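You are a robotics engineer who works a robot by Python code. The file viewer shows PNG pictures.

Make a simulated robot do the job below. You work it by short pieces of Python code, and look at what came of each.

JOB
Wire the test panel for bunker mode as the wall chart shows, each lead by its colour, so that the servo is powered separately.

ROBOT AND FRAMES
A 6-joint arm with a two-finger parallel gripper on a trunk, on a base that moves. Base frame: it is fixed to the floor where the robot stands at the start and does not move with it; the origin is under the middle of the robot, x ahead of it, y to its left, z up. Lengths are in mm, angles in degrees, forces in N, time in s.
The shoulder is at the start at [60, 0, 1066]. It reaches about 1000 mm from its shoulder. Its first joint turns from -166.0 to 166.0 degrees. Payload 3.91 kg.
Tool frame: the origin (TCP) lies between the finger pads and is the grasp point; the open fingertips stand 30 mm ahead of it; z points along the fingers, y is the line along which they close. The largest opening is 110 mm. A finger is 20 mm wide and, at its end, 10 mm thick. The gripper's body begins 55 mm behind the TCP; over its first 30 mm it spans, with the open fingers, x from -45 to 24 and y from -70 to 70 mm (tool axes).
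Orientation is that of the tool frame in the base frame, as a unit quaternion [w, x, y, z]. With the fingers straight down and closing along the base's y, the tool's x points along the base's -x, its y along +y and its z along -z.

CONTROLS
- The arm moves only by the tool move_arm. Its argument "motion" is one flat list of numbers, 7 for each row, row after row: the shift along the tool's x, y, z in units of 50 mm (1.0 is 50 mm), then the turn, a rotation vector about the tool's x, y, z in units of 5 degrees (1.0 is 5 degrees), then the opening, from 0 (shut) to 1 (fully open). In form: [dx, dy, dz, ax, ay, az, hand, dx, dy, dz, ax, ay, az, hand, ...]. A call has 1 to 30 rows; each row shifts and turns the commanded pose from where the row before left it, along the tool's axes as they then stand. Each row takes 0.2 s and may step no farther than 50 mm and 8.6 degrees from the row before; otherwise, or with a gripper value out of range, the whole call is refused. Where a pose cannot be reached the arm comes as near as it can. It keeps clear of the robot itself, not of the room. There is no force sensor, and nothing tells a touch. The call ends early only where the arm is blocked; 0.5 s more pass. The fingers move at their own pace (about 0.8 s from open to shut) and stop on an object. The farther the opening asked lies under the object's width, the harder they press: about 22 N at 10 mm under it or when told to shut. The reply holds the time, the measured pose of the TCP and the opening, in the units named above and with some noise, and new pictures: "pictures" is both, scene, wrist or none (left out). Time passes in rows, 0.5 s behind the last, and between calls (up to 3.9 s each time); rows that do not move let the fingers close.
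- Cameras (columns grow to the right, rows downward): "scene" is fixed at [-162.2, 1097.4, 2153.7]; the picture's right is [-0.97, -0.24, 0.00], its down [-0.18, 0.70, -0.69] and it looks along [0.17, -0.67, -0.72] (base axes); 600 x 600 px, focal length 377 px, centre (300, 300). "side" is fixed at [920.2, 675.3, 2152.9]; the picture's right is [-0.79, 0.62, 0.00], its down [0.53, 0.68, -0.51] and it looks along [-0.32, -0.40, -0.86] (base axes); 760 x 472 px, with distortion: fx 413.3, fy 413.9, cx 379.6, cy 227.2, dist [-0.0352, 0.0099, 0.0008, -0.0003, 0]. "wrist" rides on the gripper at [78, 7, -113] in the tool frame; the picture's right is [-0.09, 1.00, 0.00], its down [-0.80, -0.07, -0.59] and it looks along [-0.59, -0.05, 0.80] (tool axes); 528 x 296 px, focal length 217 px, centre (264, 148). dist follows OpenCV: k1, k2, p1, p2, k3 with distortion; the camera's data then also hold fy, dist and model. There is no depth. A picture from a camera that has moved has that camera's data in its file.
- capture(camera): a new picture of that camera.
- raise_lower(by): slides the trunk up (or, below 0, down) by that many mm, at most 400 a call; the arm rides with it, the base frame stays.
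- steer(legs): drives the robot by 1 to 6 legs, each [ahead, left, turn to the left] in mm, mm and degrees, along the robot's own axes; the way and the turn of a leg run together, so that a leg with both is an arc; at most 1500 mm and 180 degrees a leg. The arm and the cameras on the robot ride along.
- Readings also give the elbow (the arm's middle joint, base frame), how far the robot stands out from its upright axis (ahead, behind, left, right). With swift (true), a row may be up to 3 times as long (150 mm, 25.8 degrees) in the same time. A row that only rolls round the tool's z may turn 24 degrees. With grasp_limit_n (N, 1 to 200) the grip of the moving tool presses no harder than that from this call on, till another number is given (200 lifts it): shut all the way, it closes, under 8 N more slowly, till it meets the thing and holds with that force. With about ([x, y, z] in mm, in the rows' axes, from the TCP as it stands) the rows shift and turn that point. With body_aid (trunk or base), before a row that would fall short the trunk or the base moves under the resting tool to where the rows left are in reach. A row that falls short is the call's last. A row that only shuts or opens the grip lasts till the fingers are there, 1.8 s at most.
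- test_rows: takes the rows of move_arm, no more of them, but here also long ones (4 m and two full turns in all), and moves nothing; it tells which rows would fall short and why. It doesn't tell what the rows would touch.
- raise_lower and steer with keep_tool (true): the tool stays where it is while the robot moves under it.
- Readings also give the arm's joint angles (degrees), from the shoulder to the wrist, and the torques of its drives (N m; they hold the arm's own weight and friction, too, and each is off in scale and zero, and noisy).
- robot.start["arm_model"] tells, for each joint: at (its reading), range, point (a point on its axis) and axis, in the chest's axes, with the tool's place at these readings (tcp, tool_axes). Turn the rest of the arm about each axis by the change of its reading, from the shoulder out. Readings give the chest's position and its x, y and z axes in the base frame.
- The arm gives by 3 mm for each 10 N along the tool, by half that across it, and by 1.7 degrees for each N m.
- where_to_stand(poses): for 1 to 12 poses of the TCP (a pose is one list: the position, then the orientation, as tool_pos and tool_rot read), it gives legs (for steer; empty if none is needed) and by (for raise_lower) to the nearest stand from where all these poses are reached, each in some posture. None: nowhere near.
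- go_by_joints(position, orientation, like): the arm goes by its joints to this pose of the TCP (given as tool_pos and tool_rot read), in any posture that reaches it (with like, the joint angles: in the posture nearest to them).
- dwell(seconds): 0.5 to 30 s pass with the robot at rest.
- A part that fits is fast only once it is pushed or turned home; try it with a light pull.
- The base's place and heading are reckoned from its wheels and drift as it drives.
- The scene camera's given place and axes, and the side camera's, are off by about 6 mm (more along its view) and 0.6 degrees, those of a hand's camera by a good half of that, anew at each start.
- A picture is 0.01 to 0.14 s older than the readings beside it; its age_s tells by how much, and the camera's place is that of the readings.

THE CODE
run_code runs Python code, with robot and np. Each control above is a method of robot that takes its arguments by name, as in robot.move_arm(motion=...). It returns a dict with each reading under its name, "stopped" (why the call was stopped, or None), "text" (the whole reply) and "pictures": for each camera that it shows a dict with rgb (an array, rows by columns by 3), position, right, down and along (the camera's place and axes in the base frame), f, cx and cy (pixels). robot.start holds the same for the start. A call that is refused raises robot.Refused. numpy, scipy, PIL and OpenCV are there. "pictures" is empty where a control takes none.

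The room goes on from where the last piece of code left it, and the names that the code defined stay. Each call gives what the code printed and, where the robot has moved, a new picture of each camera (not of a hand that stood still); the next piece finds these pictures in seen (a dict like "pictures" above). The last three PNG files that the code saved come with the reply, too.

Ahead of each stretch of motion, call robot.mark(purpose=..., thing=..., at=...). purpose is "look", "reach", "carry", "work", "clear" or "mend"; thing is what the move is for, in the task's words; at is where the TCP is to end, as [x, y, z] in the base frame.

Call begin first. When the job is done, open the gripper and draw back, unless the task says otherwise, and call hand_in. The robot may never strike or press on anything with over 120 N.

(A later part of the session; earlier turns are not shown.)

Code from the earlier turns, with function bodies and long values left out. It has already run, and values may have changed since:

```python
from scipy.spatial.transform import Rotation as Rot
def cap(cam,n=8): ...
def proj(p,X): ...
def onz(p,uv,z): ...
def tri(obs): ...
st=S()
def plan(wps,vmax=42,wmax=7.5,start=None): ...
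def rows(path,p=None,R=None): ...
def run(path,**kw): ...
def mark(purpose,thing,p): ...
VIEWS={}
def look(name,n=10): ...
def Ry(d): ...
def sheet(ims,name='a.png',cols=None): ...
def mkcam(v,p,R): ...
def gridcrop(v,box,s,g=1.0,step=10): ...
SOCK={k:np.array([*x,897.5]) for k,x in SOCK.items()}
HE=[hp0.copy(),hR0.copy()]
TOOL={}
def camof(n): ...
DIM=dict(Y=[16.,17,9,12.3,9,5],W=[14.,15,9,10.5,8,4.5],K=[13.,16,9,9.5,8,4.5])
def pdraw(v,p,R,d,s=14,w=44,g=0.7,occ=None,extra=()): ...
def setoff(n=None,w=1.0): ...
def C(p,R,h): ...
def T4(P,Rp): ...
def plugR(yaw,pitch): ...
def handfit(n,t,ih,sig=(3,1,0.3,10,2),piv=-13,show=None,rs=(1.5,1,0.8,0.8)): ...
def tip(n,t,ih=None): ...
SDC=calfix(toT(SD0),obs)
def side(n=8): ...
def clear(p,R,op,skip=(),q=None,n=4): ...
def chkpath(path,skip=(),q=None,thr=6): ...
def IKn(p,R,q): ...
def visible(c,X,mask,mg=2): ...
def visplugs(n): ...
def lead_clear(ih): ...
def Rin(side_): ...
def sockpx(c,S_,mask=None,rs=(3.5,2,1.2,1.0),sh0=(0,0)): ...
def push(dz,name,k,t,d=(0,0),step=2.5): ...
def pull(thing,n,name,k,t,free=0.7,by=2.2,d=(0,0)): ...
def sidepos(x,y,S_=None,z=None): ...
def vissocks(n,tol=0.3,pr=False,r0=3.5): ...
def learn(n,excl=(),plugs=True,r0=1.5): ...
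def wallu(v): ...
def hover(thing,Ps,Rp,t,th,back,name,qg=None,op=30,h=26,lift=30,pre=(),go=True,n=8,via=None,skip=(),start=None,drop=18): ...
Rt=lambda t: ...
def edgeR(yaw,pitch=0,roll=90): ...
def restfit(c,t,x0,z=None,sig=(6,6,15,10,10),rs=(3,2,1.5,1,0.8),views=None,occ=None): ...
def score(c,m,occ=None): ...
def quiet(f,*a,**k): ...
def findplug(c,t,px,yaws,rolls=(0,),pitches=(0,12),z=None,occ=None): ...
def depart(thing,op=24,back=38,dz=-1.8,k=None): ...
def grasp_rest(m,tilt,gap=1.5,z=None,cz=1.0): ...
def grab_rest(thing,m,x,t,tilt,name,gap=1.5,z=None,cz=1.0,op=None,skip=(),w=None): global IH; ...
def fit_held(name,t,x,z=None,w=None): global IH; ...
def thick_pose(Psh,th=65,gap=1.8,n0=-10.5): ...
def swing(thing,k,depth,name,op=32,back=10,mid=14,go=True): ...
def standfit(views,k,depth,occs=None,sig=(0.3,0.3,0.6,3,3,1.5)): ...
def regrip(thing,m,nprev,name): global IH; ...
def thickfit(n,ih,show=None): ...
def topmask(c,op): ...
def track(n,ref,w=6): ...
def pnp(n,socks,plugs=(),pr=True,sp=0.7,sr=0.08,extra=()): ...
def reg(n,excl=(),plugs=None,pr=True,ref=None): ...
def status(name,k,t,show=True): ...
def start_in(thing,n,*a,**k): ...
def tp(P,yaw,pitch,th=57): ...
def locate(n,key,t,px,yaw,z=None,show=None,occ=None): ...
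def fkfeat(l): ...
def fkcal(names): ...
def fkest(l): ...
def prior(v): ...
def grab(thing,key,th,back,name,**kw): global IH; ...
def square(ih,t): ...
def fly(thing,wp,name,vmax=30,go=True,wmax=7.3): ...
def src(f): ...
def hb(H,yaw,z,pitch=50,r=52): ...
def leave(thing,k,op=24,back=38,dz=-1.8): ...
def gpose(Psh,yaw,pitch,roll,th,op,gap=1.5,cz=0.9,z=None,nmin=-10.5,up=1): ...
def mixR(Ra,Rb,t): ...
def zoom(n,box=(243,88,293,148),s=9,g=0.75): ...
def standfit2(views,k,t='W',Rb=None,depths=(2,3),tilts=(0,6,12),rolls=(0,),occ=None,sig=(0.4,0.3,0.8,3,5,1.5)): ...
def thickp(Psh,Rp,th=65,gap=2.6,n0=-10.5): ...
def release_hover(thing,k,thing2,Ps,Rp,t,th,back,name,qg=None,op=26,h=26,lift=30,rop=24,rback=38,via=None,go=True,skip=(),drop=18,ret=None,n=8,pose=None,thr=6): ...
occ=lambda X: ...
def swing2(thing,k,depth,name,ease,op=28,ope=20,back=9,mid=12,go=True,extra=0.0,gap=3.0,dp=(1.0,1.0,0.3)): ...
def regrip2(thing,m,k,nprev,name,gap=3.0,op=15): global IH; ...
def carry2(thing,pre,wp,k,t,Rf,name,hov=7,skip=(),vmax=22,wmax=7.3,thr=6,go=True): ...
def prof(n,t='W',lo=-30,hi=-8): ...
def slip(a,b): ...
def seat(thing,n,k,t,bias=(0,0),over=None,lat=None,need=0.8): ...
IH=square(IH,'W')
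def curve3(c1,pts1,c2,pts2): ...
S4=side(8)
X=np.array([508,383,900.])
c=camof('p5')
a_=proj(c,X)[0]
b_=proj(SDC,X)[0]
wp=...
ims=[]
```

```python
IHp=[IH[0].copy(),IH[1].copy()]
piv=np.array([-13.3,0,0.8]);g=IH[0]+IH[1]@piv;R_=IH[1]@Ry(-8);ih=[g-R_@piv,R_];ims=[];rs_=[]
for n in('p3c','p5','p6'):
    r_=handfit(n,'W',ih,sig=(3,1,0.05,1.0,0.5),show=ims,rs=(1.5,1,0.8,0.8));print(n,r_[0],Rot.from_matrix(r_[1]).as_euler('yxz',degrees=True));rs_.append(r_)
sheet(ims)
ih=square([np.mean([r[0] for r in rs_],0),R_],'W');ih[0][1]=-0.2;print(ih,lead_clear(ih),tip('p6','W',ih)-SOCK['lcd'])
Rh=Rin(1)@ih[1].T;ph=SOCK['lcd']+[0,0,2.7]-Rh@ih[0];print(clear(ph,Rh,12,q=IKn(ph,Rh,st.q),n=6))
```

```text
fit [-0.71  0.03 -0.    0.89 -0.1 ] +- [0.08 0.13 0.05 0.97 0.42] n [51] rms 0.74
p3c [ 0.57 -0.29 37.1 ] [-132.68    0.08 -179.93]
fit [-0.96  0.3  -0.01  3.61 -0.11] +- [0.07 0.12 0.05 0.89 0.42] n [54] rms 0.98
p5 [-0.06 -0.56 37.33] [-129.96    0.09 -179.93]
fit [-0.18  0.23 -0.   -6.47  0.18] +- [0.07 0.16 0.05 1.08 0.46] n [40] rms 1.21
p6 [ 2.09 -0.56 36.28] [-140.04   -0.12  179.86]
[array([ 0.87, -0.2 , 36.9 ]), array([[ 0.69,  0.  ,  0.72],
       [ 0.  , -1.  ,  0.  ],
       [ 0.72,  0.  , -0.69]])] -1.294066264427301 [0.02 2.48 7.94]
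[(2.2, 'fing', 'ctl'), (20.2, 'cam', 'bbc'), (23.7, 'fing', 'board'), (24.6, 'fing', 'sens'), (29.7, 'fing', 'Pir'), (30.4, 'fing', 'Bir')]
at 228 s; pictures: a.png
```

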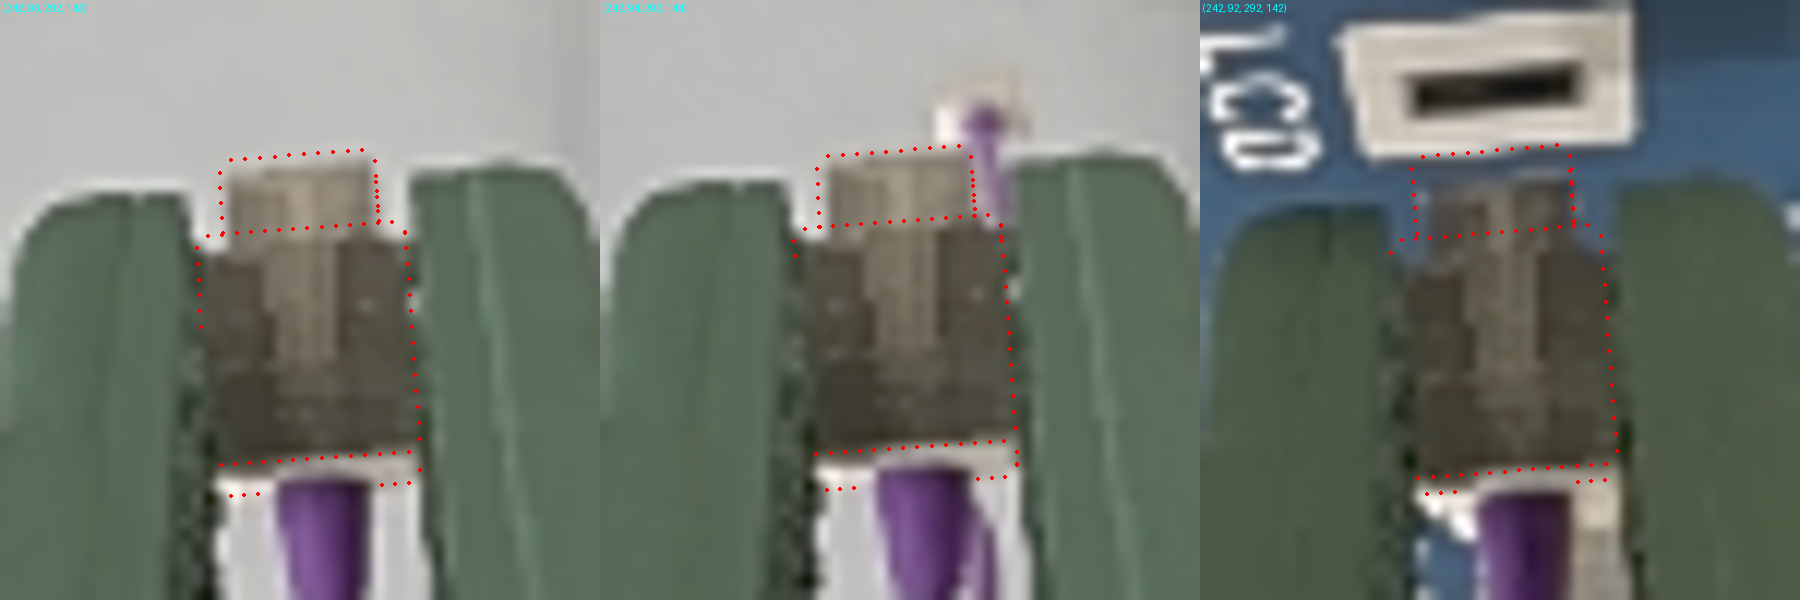

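```python
piv=np.array([-12.7,0,-2.3]);g=IHp[0]+IHp[1]@piv;R_=IHp[1]@Ry(-8);ih=[g-R_@piv,R_]
sheet([pdraw(mkcam(VIEWS[n],*HE),*(IHp if n=='p2' else ih),DIM['W'],s=14,w=44) for n in('p2','p3c','p6')]);print(ih,lead_clear(ih),tip('p6','W',ih)-SOCK['lcd'])
```

```text
[array([ 0.87, -0.28, 37.2 ]), array([[ 0.69,  0.  ,  0.72],
       [ 0.  , -1.  ,  0.  ],
       [ 0.72,  0.  , -0.69]])] -1.0770376923087857 [-0.06  2.31  7.7 ]
at 228 s; pictures: a.png
```

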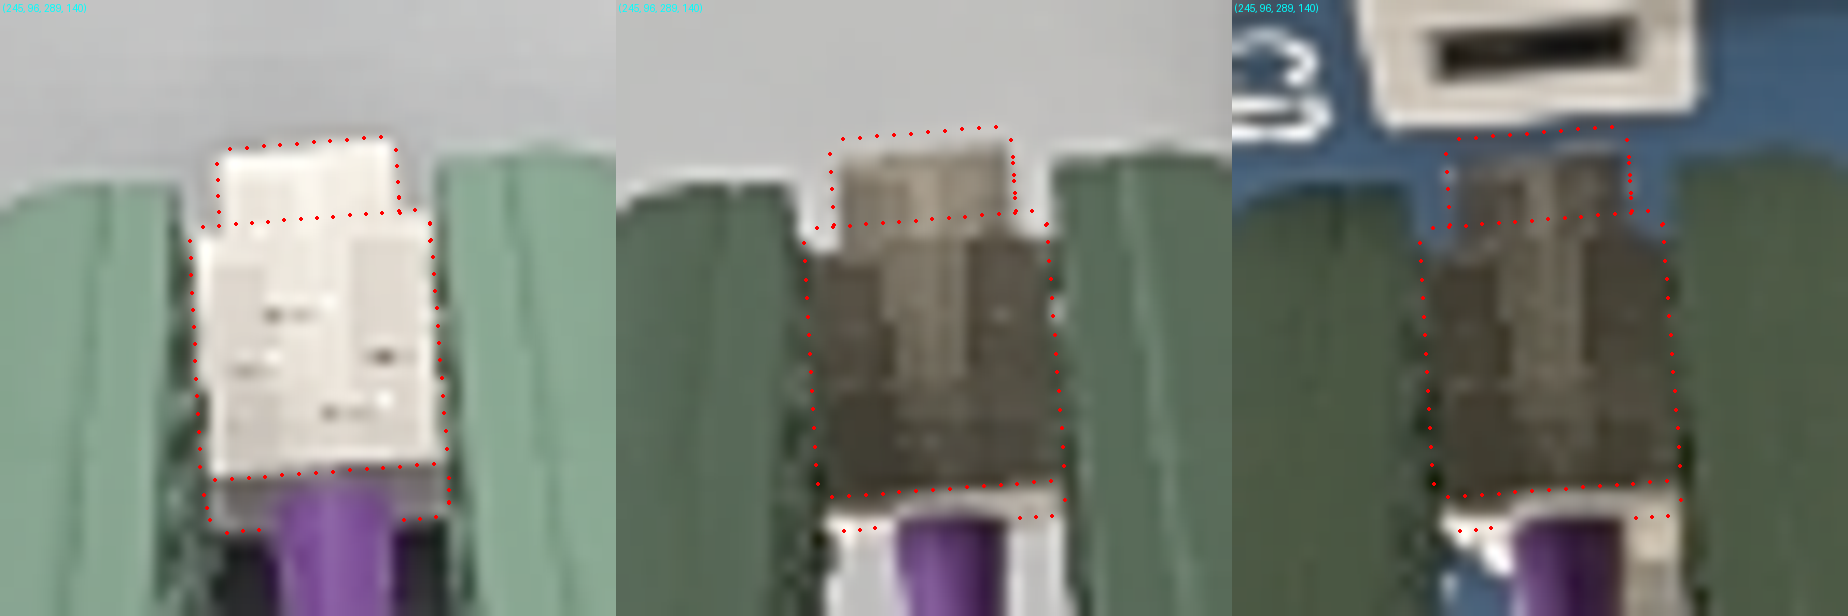

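```python
los=ih[0]-HE[0];los/=np.linalg.norm(los);IH=[ih[0]+0.9*los-0.55*ih[1][:,0],ih[1]];print(tip('p6','W')-SOCK['lcd'],lead_clear(IH))
setoff('p6');st.ref='p6';free=st.dp[2];path=[]
Rh=TOOL['p6'][1]@IH[1];T0=tip('p6','W')
for f,dz in((0.6,6),(1,3.5),(1,1.2),(1,-0.6),(1,-2.4)):
    Rp=mixR(Rh,Rin(1),f);T_=np.r_[T0[:2]*(1-f)+f*SOCK['lcd'][:2],SOCK['lcd'][2]+dz];path.append(C(*T4(T_-Rp[:,0]*5.7,Rp),0))
chkpath(path,thr=2);mark('work','purple lead',path[-1][0]);run(path);e=status('p6a','lcd','W');print(slip('p6','p6a'),'force lag',(TOOL['p6a'][0]-st.p)[2]-free)
```

```text
[-0.1   1.44  7.83] -1.3325038069588155
offset [0.91 2.53 0.33] [-0.13 -0.43  0.08]
rows 5 qmin [-27.  58.  73. -39.  73. 135.] qmax [-26.  60.  73. -37.  75. 137.] end [-27.  60.  73. -39.  75. 137.] maxstep 3.0 OK
t 229.6 p [696.56 527.45 925.  ] err [-0.33  2.75  3.41] rot err [ 0.07 -0.38  0.11] op 11.8 q [-27.2  59.9  72.9 -39.3  74.8 137.2] tq [  1.34 -26.05  -5.06  -0.83   0.3    0.31] chest [  75.33  447.12 1065.8 ]  
pnp p6a [0.89 0.87 0.3  0.   0.   0.  ] ['disp', 'cpow', 'radio', 'ch1', 'ch3'] [] tracked 9 med res 0.2
tip [-0.03  0.84 -0.67] lag [0.99 3.31 2.1 ]
(0.0, np.float64(0.94), np.float64(0.94)) force lag 1.7782898274547279
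at 230 s; pictures: scene, wrist, side, a.png
```

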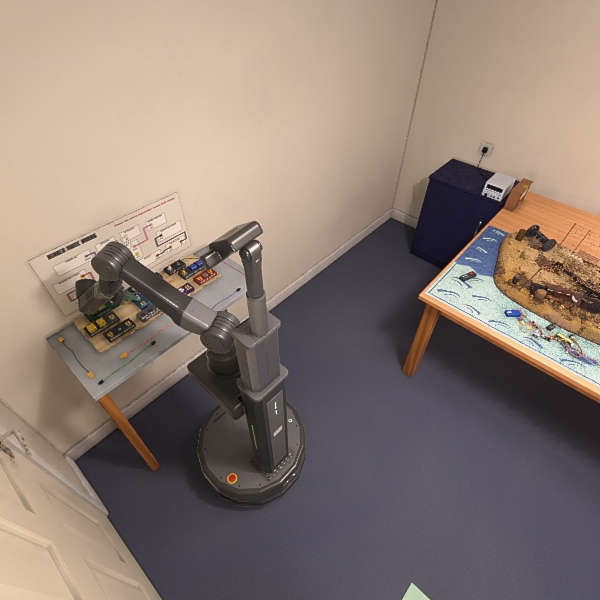

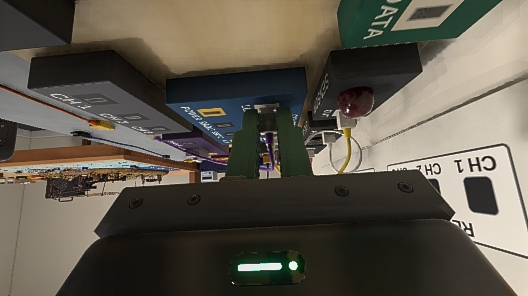

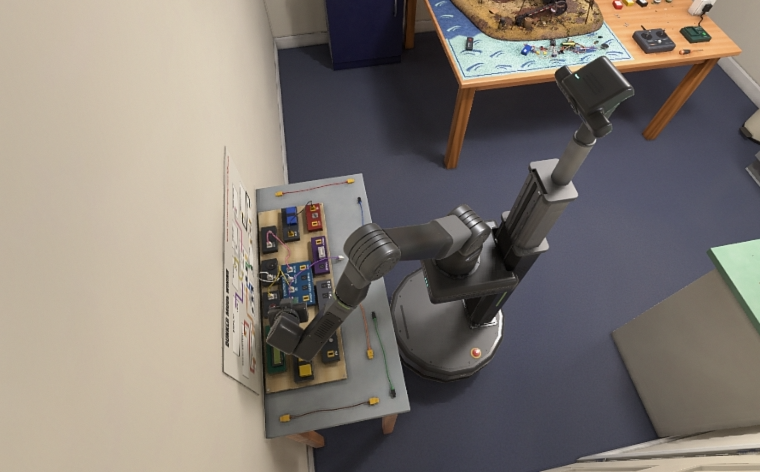

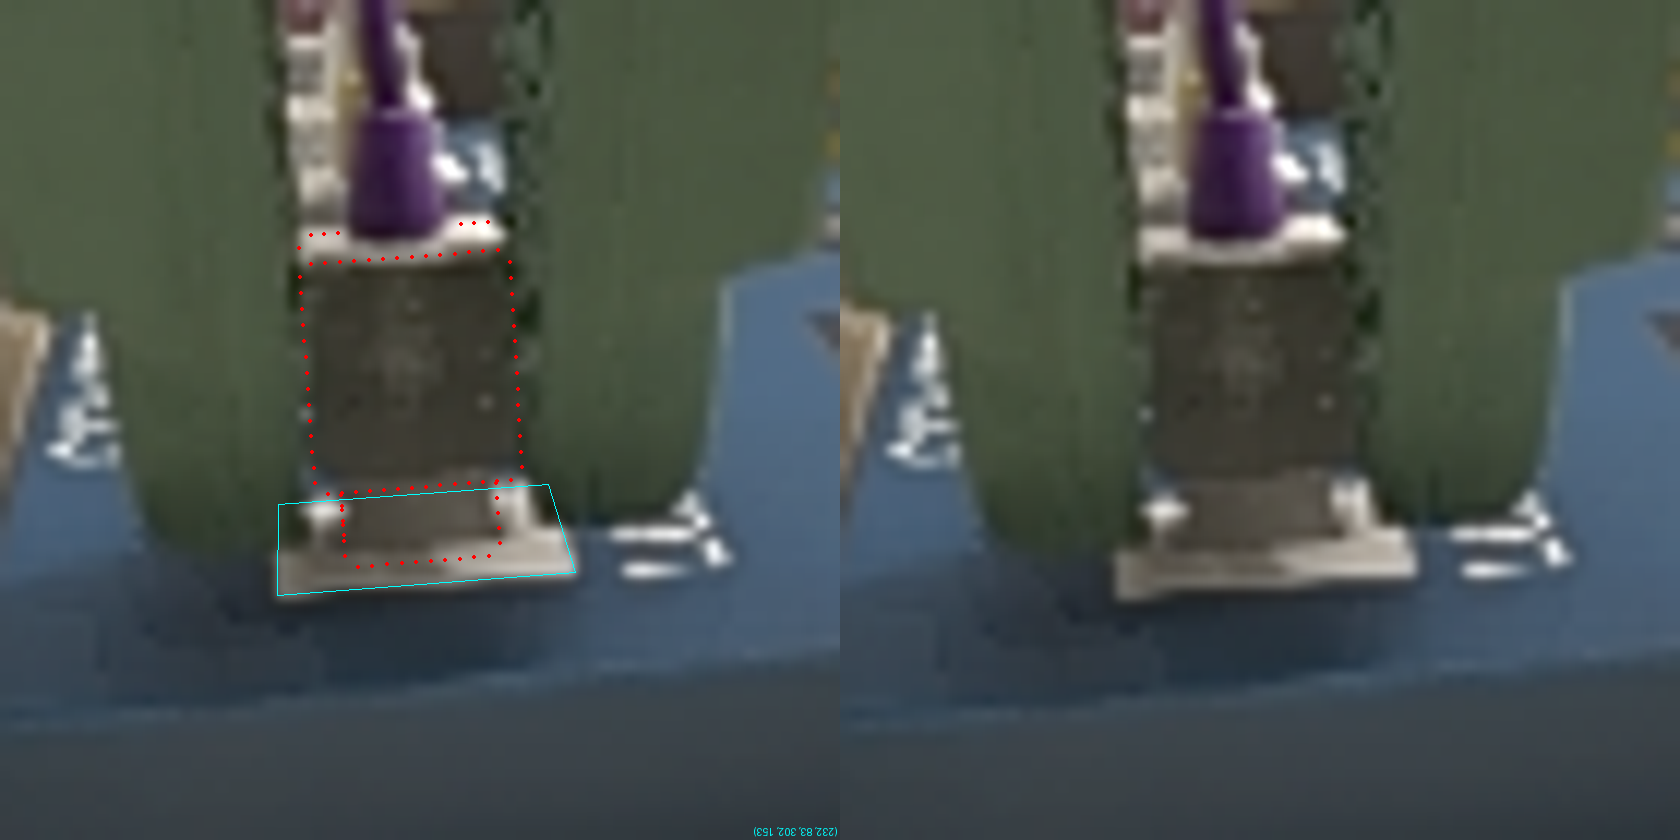

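```python
e=push(3.2,'p6b','lcd','W',d=(0,-0.3),step=1.6);print(slip('p6','p6b'),'force lag',(TOOL['p6b'][0]-st.p)[2]-free)
```

```text
t 231.5 p [696.6  527.58 922.3 ] err [-0.29  3.18  3.91] rot err [-0.13 -0.3  -0.02] op 11.8 q [-27.2  60.1  72.8 -39.4  74.7 137.3] tq [  2.17 -23.56  -4.87  -0.62   0.02   0.28] chest [  74.93  447.25 1065.8 ]  
pnp p6b [ 0.27  0.49  0.26  0.01  0.01 -0.  ] ['cpow', 'radio', 'ch1', 'ch3'] [] tracked 10 med res 0.2
tip [-0.3   0.56 -2.45] lag [0.74 3.38 3.49]
(0.1, np.float64(0.95), np.float64(0.95)) force lag 3.160009040944601
at 232 s; pictures: scene, wrist, side, a.png
```

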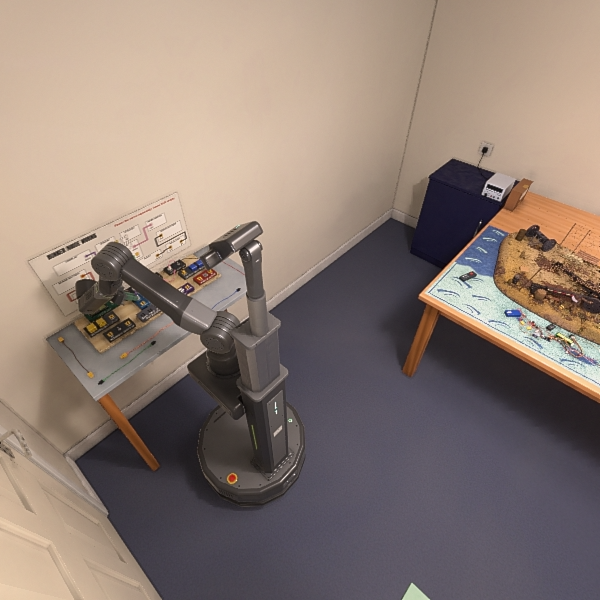

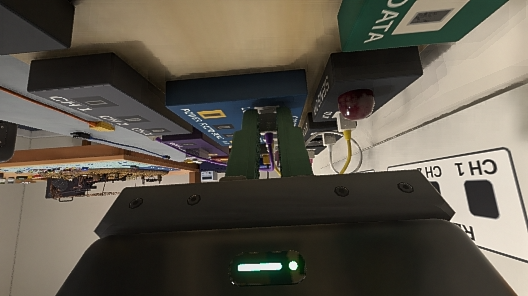

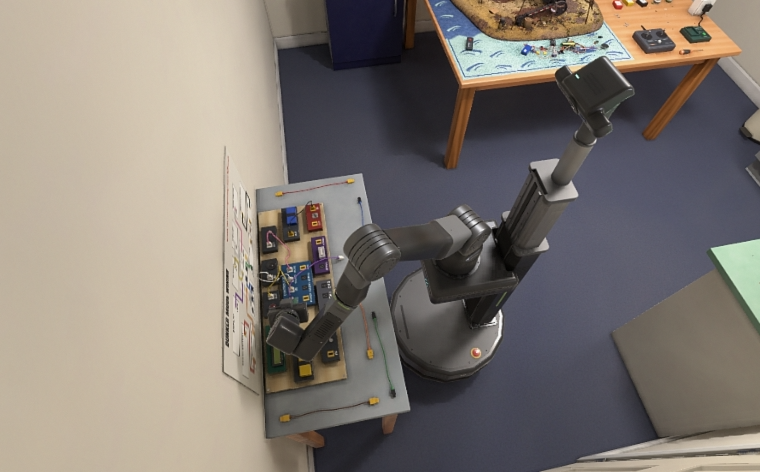

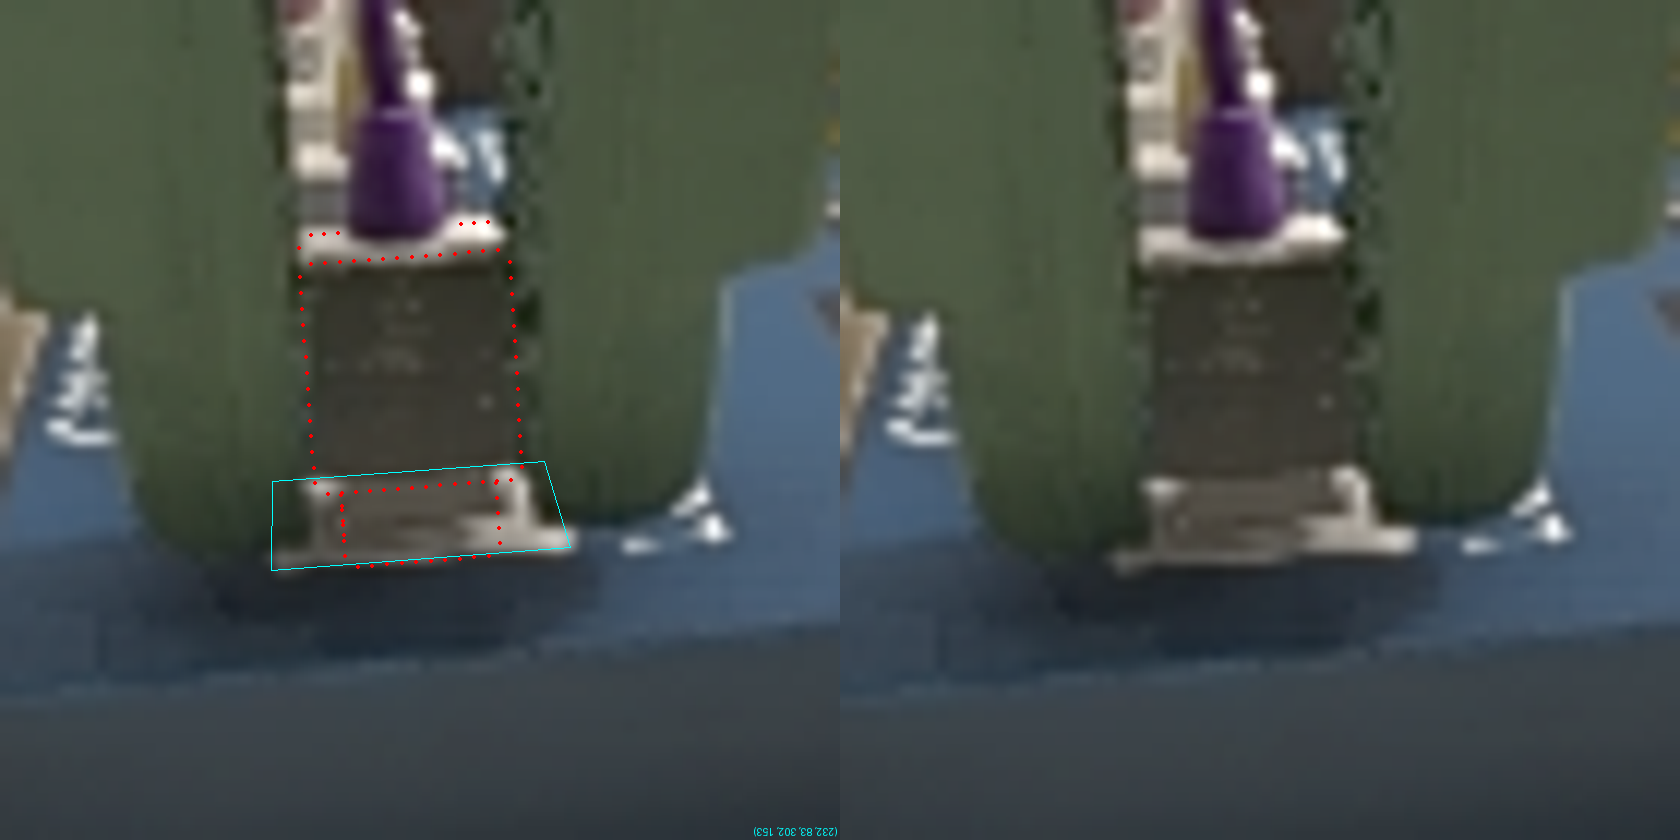

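```python
st.ref=None
Psh=swing2('purple lead','lcd',3.0,'p7',ease=3.3,extra=0.9,dp=(0.4,1.4,0.5))
x,m=standfit2([camof('p7'),camof('p7o')],'lcd',depths=(2.3,3),tilts=(0,),rolls=(-4,0,5))
x2,m2=standfit2([camof('p7')],'lcd',depths=(2.4,3),tilts=(0,),rolls=(-4,0,5),sig=(0.2,0.3,0.4,3,1,1.5))
sheet([pdraw(camof('p7o'),*m,s=11,w=66).rotate(180),pdraw(camof('p7'),*m2,s=11,w=66).rotate(180)],'b.png')
```

```text
rows 16 qmin [-28.  42.  73. -58.  16.  35.] qmax [-15.  61. 102. -22.  75. 137.] end [-15.  42.  98. -22.  16.  35.] maxstep 21.0 OK
  near (0, [(-1.3, 'fing', 'ctl')])
  near (1, [(2.0, 'fing', 'ctl')])
  near (2, [(2.0, 'fing', 'ctl')])
t 232.6 p [697.77 525.37 921.8 ] err [0.88 0.97 1.01] rot err [-0.22 -0.25 -0.04] op 27.9 q [-27.2  60.1  72.9 -39.5  74.8 137.4] tq [  1.01 -26.97  -6.11  -1.09   0.51   0.22] chest [  75.38  447.03 1065.7 ]  
t 236.2 p [682.35 501.71 936.8 ] err [0.67 1.52 0.7 ] rot err [-0.2  -0.46  0.21] op 20.2 q [-15.4  42.3  98.8 -24.4  15.6  37.3] tq [  0.6  -22.19  -5.47  -0.63  -0.44   0.2 ] chest [  75.13  446.45 1065.7 ]  
pnp p7 [-0.38 -0.13  0.25  0.03 -0.   -0.02] ['disp', 'cpow', 'radio', 'cservo', 'aux', 'bb'] [] tracked 0 med res 0.18
pnp p7o [-0.25  0.45 -0.25  0.    0.   -0.  ] ['cpow', 'ch1', 'ch3'] [] tracked 0 med res 0.29
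0.59 [-0.42  0.33 -2.61 -0.05  1.85  1.52]
0.59 [-0.42  0.35 -2.61  0.07  1.88  1.47]
0.58 [-0.43  0.18 -2.72 -0.93  2.07  1.08]
0.57 [-0.46  0.8  -2.84  3.99  2.52  0.82]
0.73 [-0.22  0.32 -2.41 -0.08  1.05  1.56]
0.72 [-0.09  0.16 -2.55 -1.15  1.16  1.03]
0.71 [-0.13  0.28 -2.8  -0.21  1.89  1.61]
0.7 [-0.06  0.09 -3.02 -1.36  2.32  0.88]
at 236 s; pictures: scene, wrist, side, b.png
```

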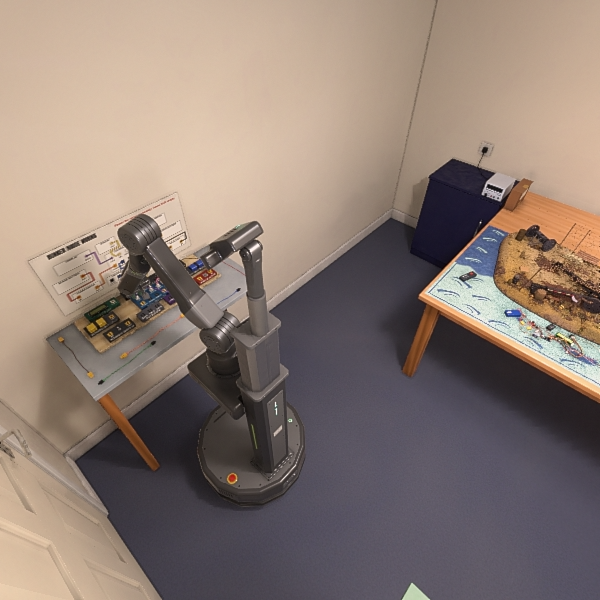

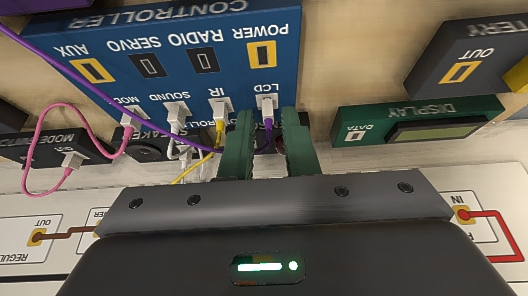

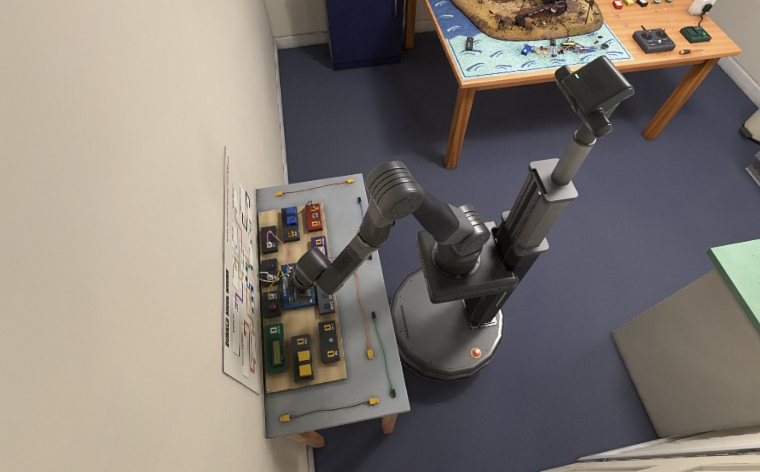

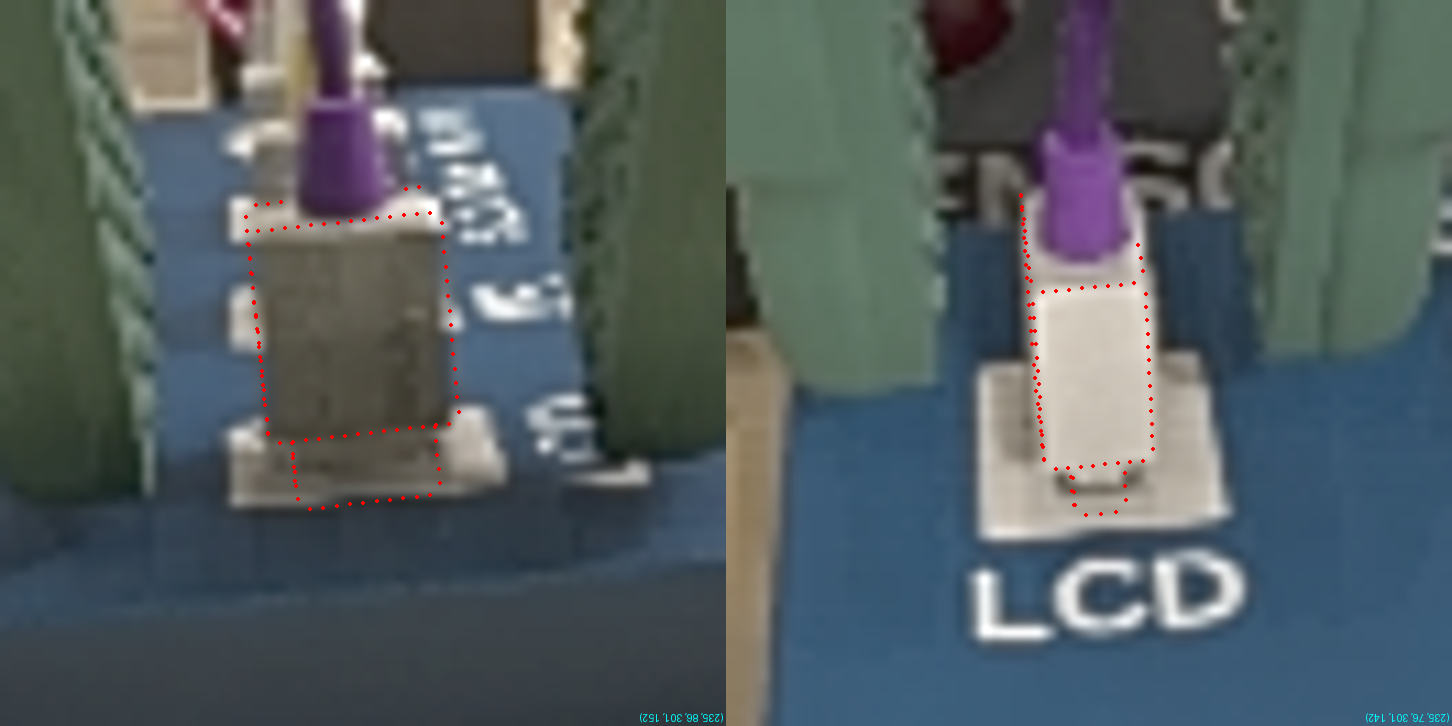

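```python
Rp=Ry(0.5)@Rin(1);m2=(SOCK['lcd']+[-0.15,0.25,-2.65]-Rp[:,0]*5.7,Rp,DIM['W'])
regrip2('purple lead',m2,'lcd','p7','p8',gap=2.6)
S5=side(12);sheet([gridcrop(S5,(250,215,380,335),8,g=0.7)],'b.png')
```

```text
offset [0.21 1.14 0.53] [-0.14 -0.5   0.18]
[(6.5, 'fing', 'ctl'), (12.4, 'fing', 'Bir'), (15.6, 'fing', 'Pir'), (28.0, 'fing', 'board')]
t 237.7 p [686.32 502.11 929.2 ] err [0.74 1.47 1.34] rot err [ 0.21 -0.31  0.4 ] op 7.1 q [-15.2  43.5  97.7 -22.2  15.8  35.2] tq [  0.77 -21.42  -5.33  -0.78  -0.27   0.23] chest [  75.08  446.53 1065.7 ]  
pnp p8 [-0.35  0.15  0.38  0.   -0.    0.02] ['disp', 'radio', 'cservo', 'aux', 'bb'] [] tracked 0 med res 0.17
true-target [-0.5  -0.35  0.39]
before centring [ 3.74  0.14 36.16]
[ 3.74  0.   36.16] finger over shoulder 2.9041078110544407
at 238 s; pictures: scene, wrist, side, a.png, b.png
```

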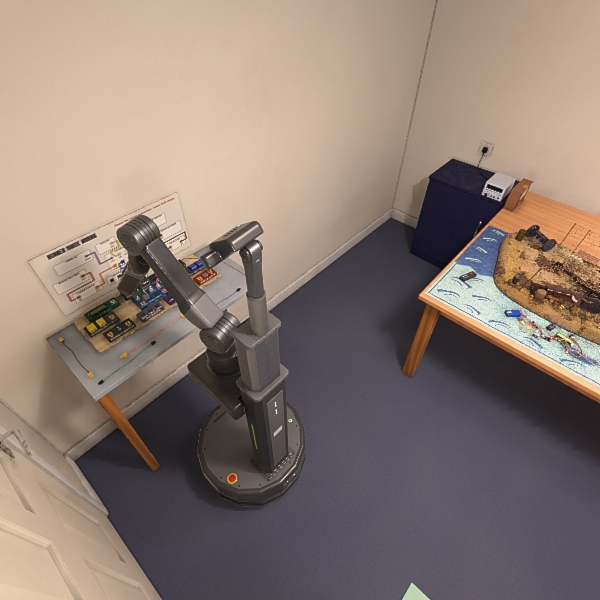

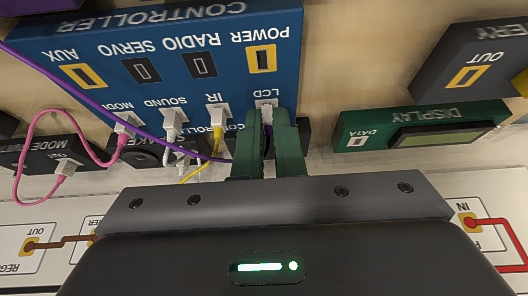

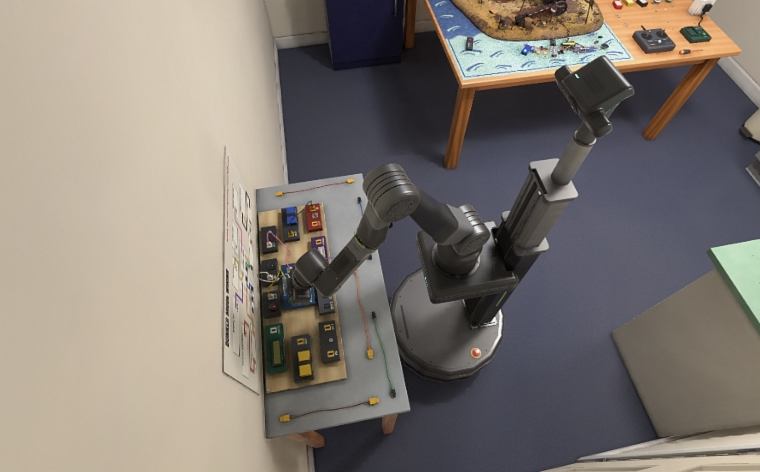

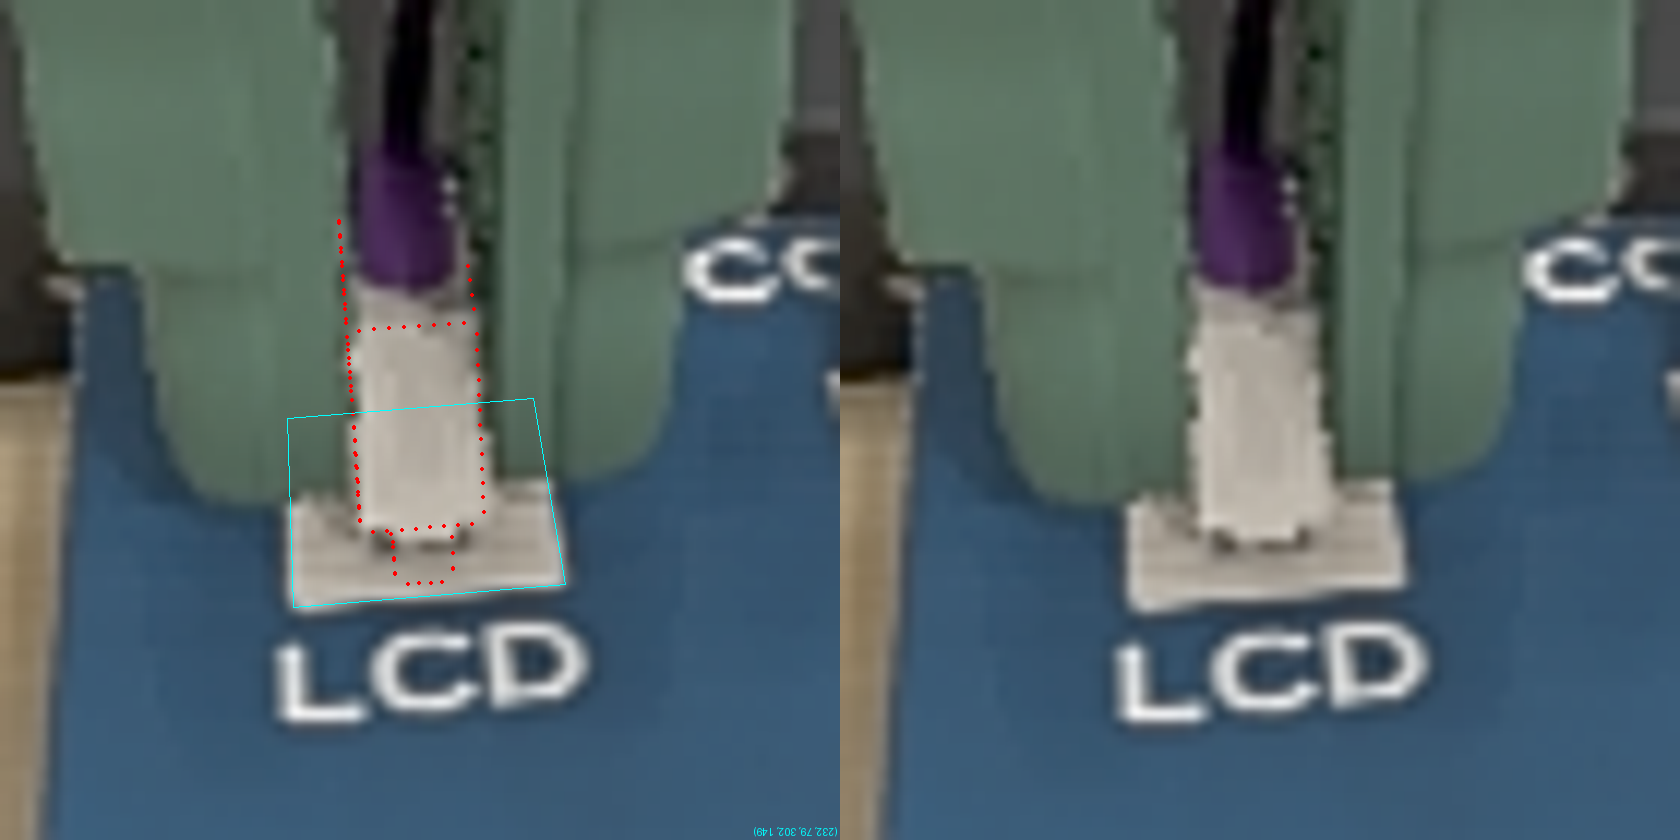

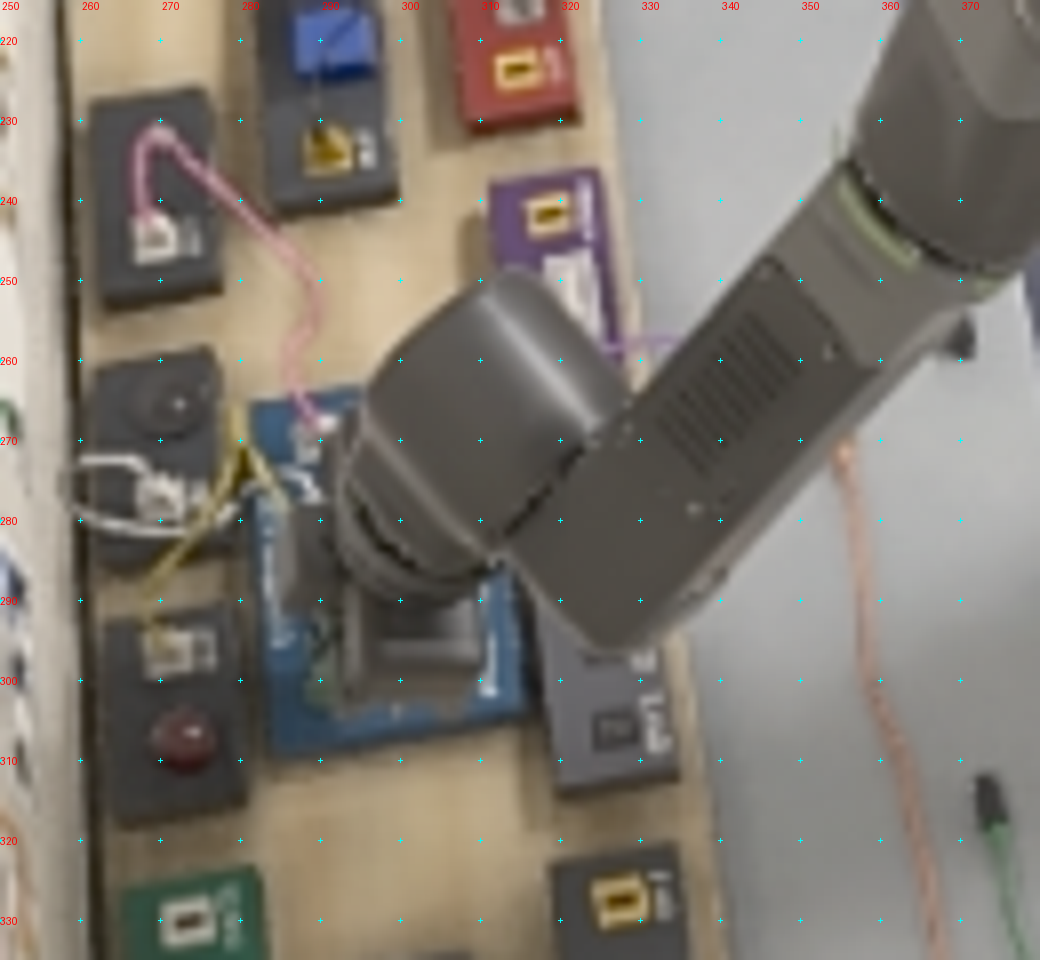

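```python
p0=st.p.copy();lift=[(p0+[0,0,z],st.R,0) for z in(2.5,5,8.5,14)]
st.dp=np.array([0.2,1.5,0.5]);st.dr=np.radians([-0.1,-0.3,0.1])
Rt_=lambda a:Ry(a)@Rin(1)
wp=[([682,497,945],Rt_(0)),([615,463,1025],Rt_(0)),([552,430,1085],Rt_(0)),([532,432,1128],Rt_(2)),([535,520,1155],Rt_(14)),([580,675,1168],Rt_(30)),([645,792,1150],Rt_(35)),([662,815,1112],Rt_(35))]
path=lift+plan([C(*T4(P,R_),0) for P,R_ in wp],vmax=30,start=lift[-1]);Q=chkpath(path);print(len(path));print(np.round(Q)[::3])
```

```text
rows 32 qmin [-39.   3.  30. -22.  16.  13.] qmax [-10.  53. 108.   6. 107.  40.] end [-39.  53.  30.   6. 105.  40.] maxstep 6.0 OK
32
[[-15.  43.  98. -22.  16.  35.]
 [-15.  42.  97. -20.  18.  33.]
 [-15.  32. 100. -15.  24.  28.]
 [-13.  21. 105. -10.  31.  21.]
 [-10.   9. 108.  -6.  39.  14.]
 [-12.   3. 101.  -5.  57.  14.]
 [-24.  10.  90.  -4.  72.  25.]
 [-31.  19.  77.  -1.  83.  31.]
 [-35.  30.  61.   3.  94.  35.]
 [-38.  42.  43.   5. 102.  38.]
 [-39.  52.  30.   6. 106.  40.]]
at 238 s; pictures: none, as the robot has not moved
```

```python
wp=wp[:5]+[([580,675,1168],Rt_(26)),([645,792,1150],Rt_(30)),([664,815,1112],Rt_(30))]
path=lift+plan([C(*T4(P,R_),0) for P,R_ in wp],vmax=33,start=lift[-1]);Q=chkpath(path);tr=robot.test_rows(motion=rows(path[:30]))['text'];print(tr,len(path))
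if tr.startswith('every'):
    mark('carry','purple lead',path[-1][0]);run(path);look('p9',8);reg('p9');print(slip('p8','p9'))
    S4=side(8);X=np.array([712,815,900.]);c=camof('p9');a_=proj(c,X)[0];b_=proj(SDC,X)[0];print(a_,b_)
    sheet([gridcrop(c,(215,50,315,150),8,g=0.7),gridcrop(S4,(int(b_[0])-35,int(b_[1])-40,int(b_[0])+35,int(b_[1])+30),11,g=0.7)])
```

```text
rows 29 qmin [-40.   3.  35. -22.  16.  13.] qmax [-10.  51. 108.   3. 100.  40.] end [-40.  51.  35.   3.  98.  40.] maxstep 7.0 OK
every row is in reach 29
t 244.0 p [ 668.63  815.91 1148.  ] err [-1.9   2.24  0.77] rot err [-0.23 -0.23 -0.03] op 7.1 q [-40.5  50.1  35.7   2.7  98.1  40.6] tq [  0.9  -27.97  -9.33  -0.99  -0.01   0.28] chest [  74.73  448.27 1066.7 ]  
pnp p9 [ 0.23  0.62  0.08  0.01 -0.01  0.  ] ['disp', 'lcd', 'cpow', 'radio', 'cservo', 'aux', 'bb', 'swout', 'ch1', 'ch2', 'ch3'] [] tracked 0 med res 0.15
(3.0, np.float64(0.61), np.float64(0.02))
[270.41  91.11] [296.23 402.83]
at 245 s; pictures: scene, wrist, side, a.png
```

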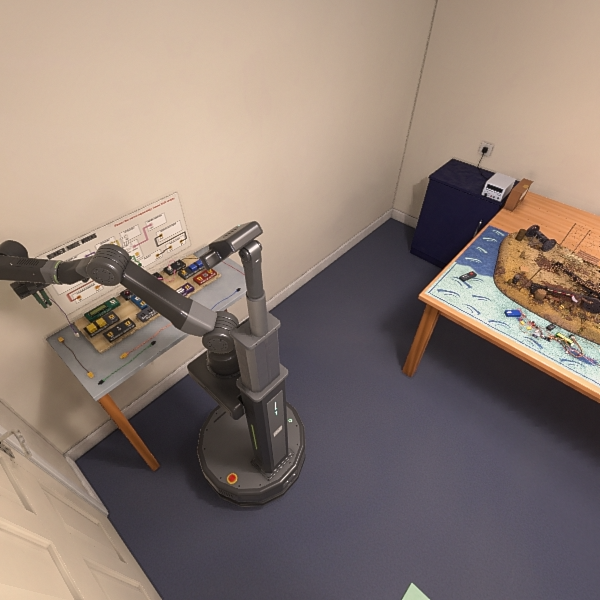

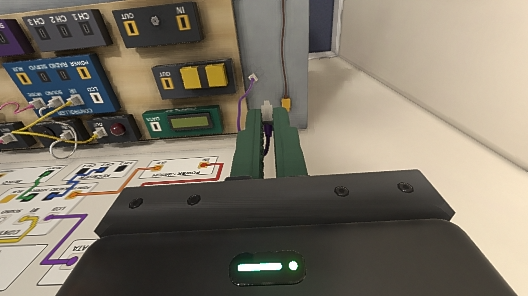

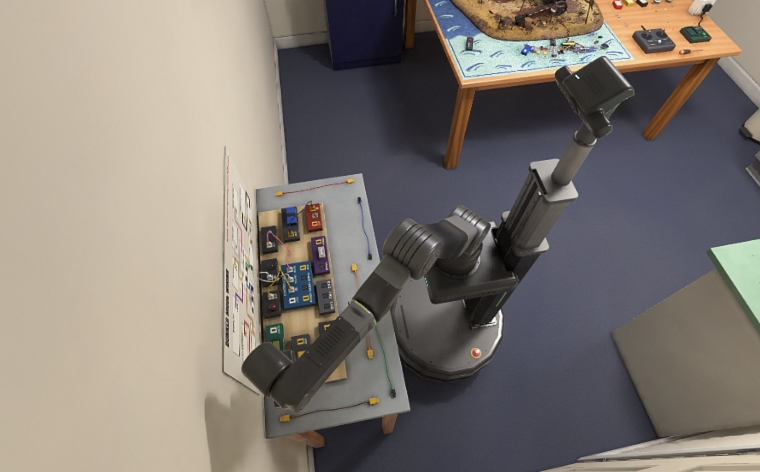

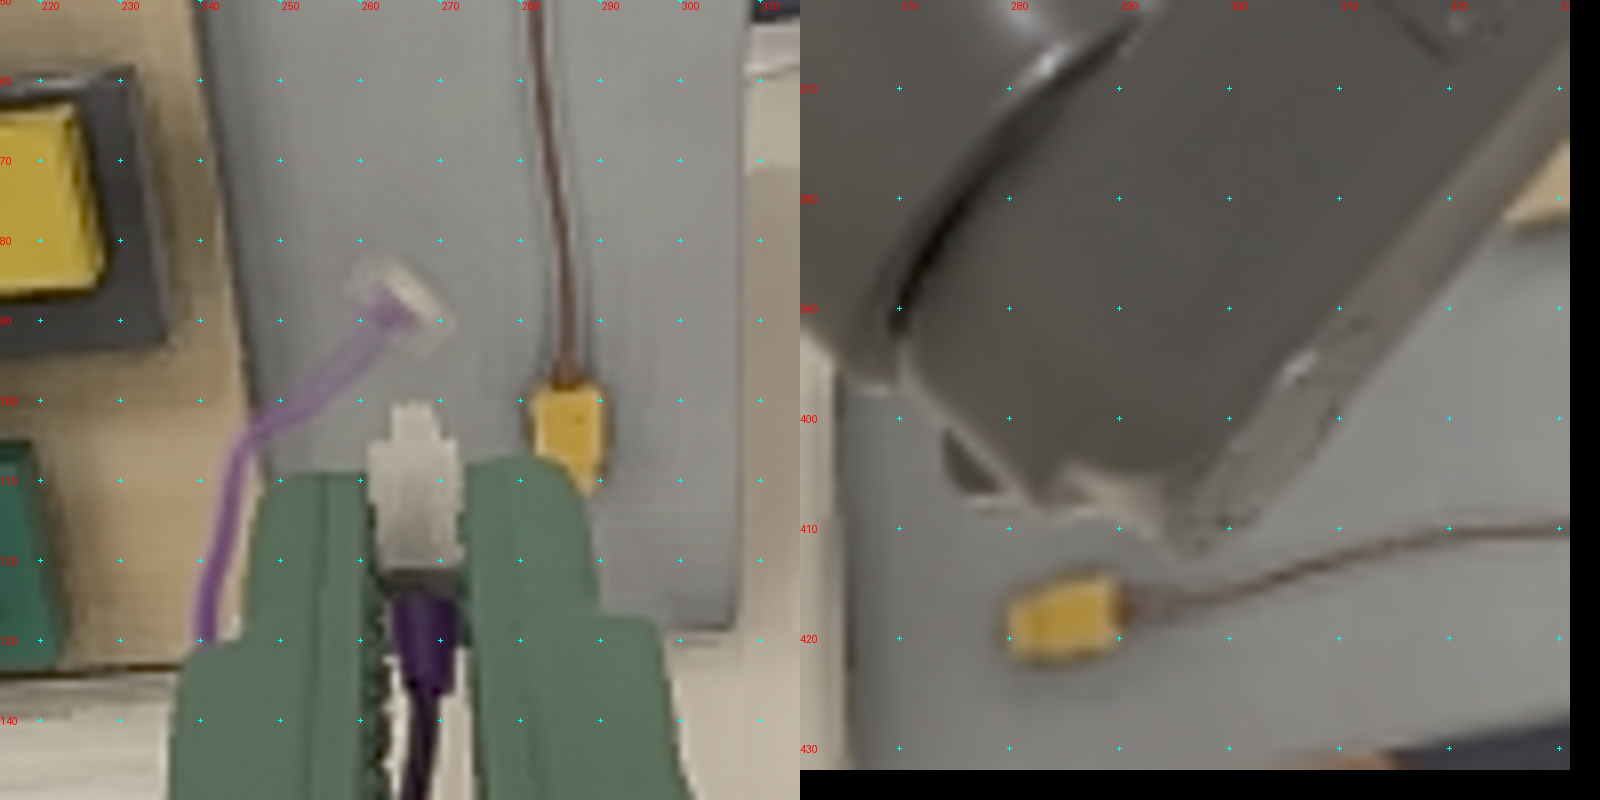

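```python
look('p9b',6);reg('p9b');c=camof('p9b');sc_=cap('scene',12)
sheet([gridcrop(c,(215,50,315,150),8,g=0.7),gridcrop(sc_,(30,275,100,350),11,g=0.7)])
for px in((253,77),(264,88)):print(onz(c,px,905))
p,R=TOOL['p9b'];sheet([pdraw(c,p+R@IH[0],R@IH[1],DIM['W'],s=14,w=44)],'b.png')
```

```text
pnp p9b [ 0.26  0.68  0.05  0.01 -0.01  0.  ] ['disp', 'lcd', 'cpow', 'radio', 'cservo', 'aux', 'bb', 'swout', 'ch1', 'ch2', 'ch3'] [] tracked 0 med res 0.15
[684.53 788.82 905.  ]
[704.22 804.9  905.  ]
at 246 s; pictures: a.png, b.png
```

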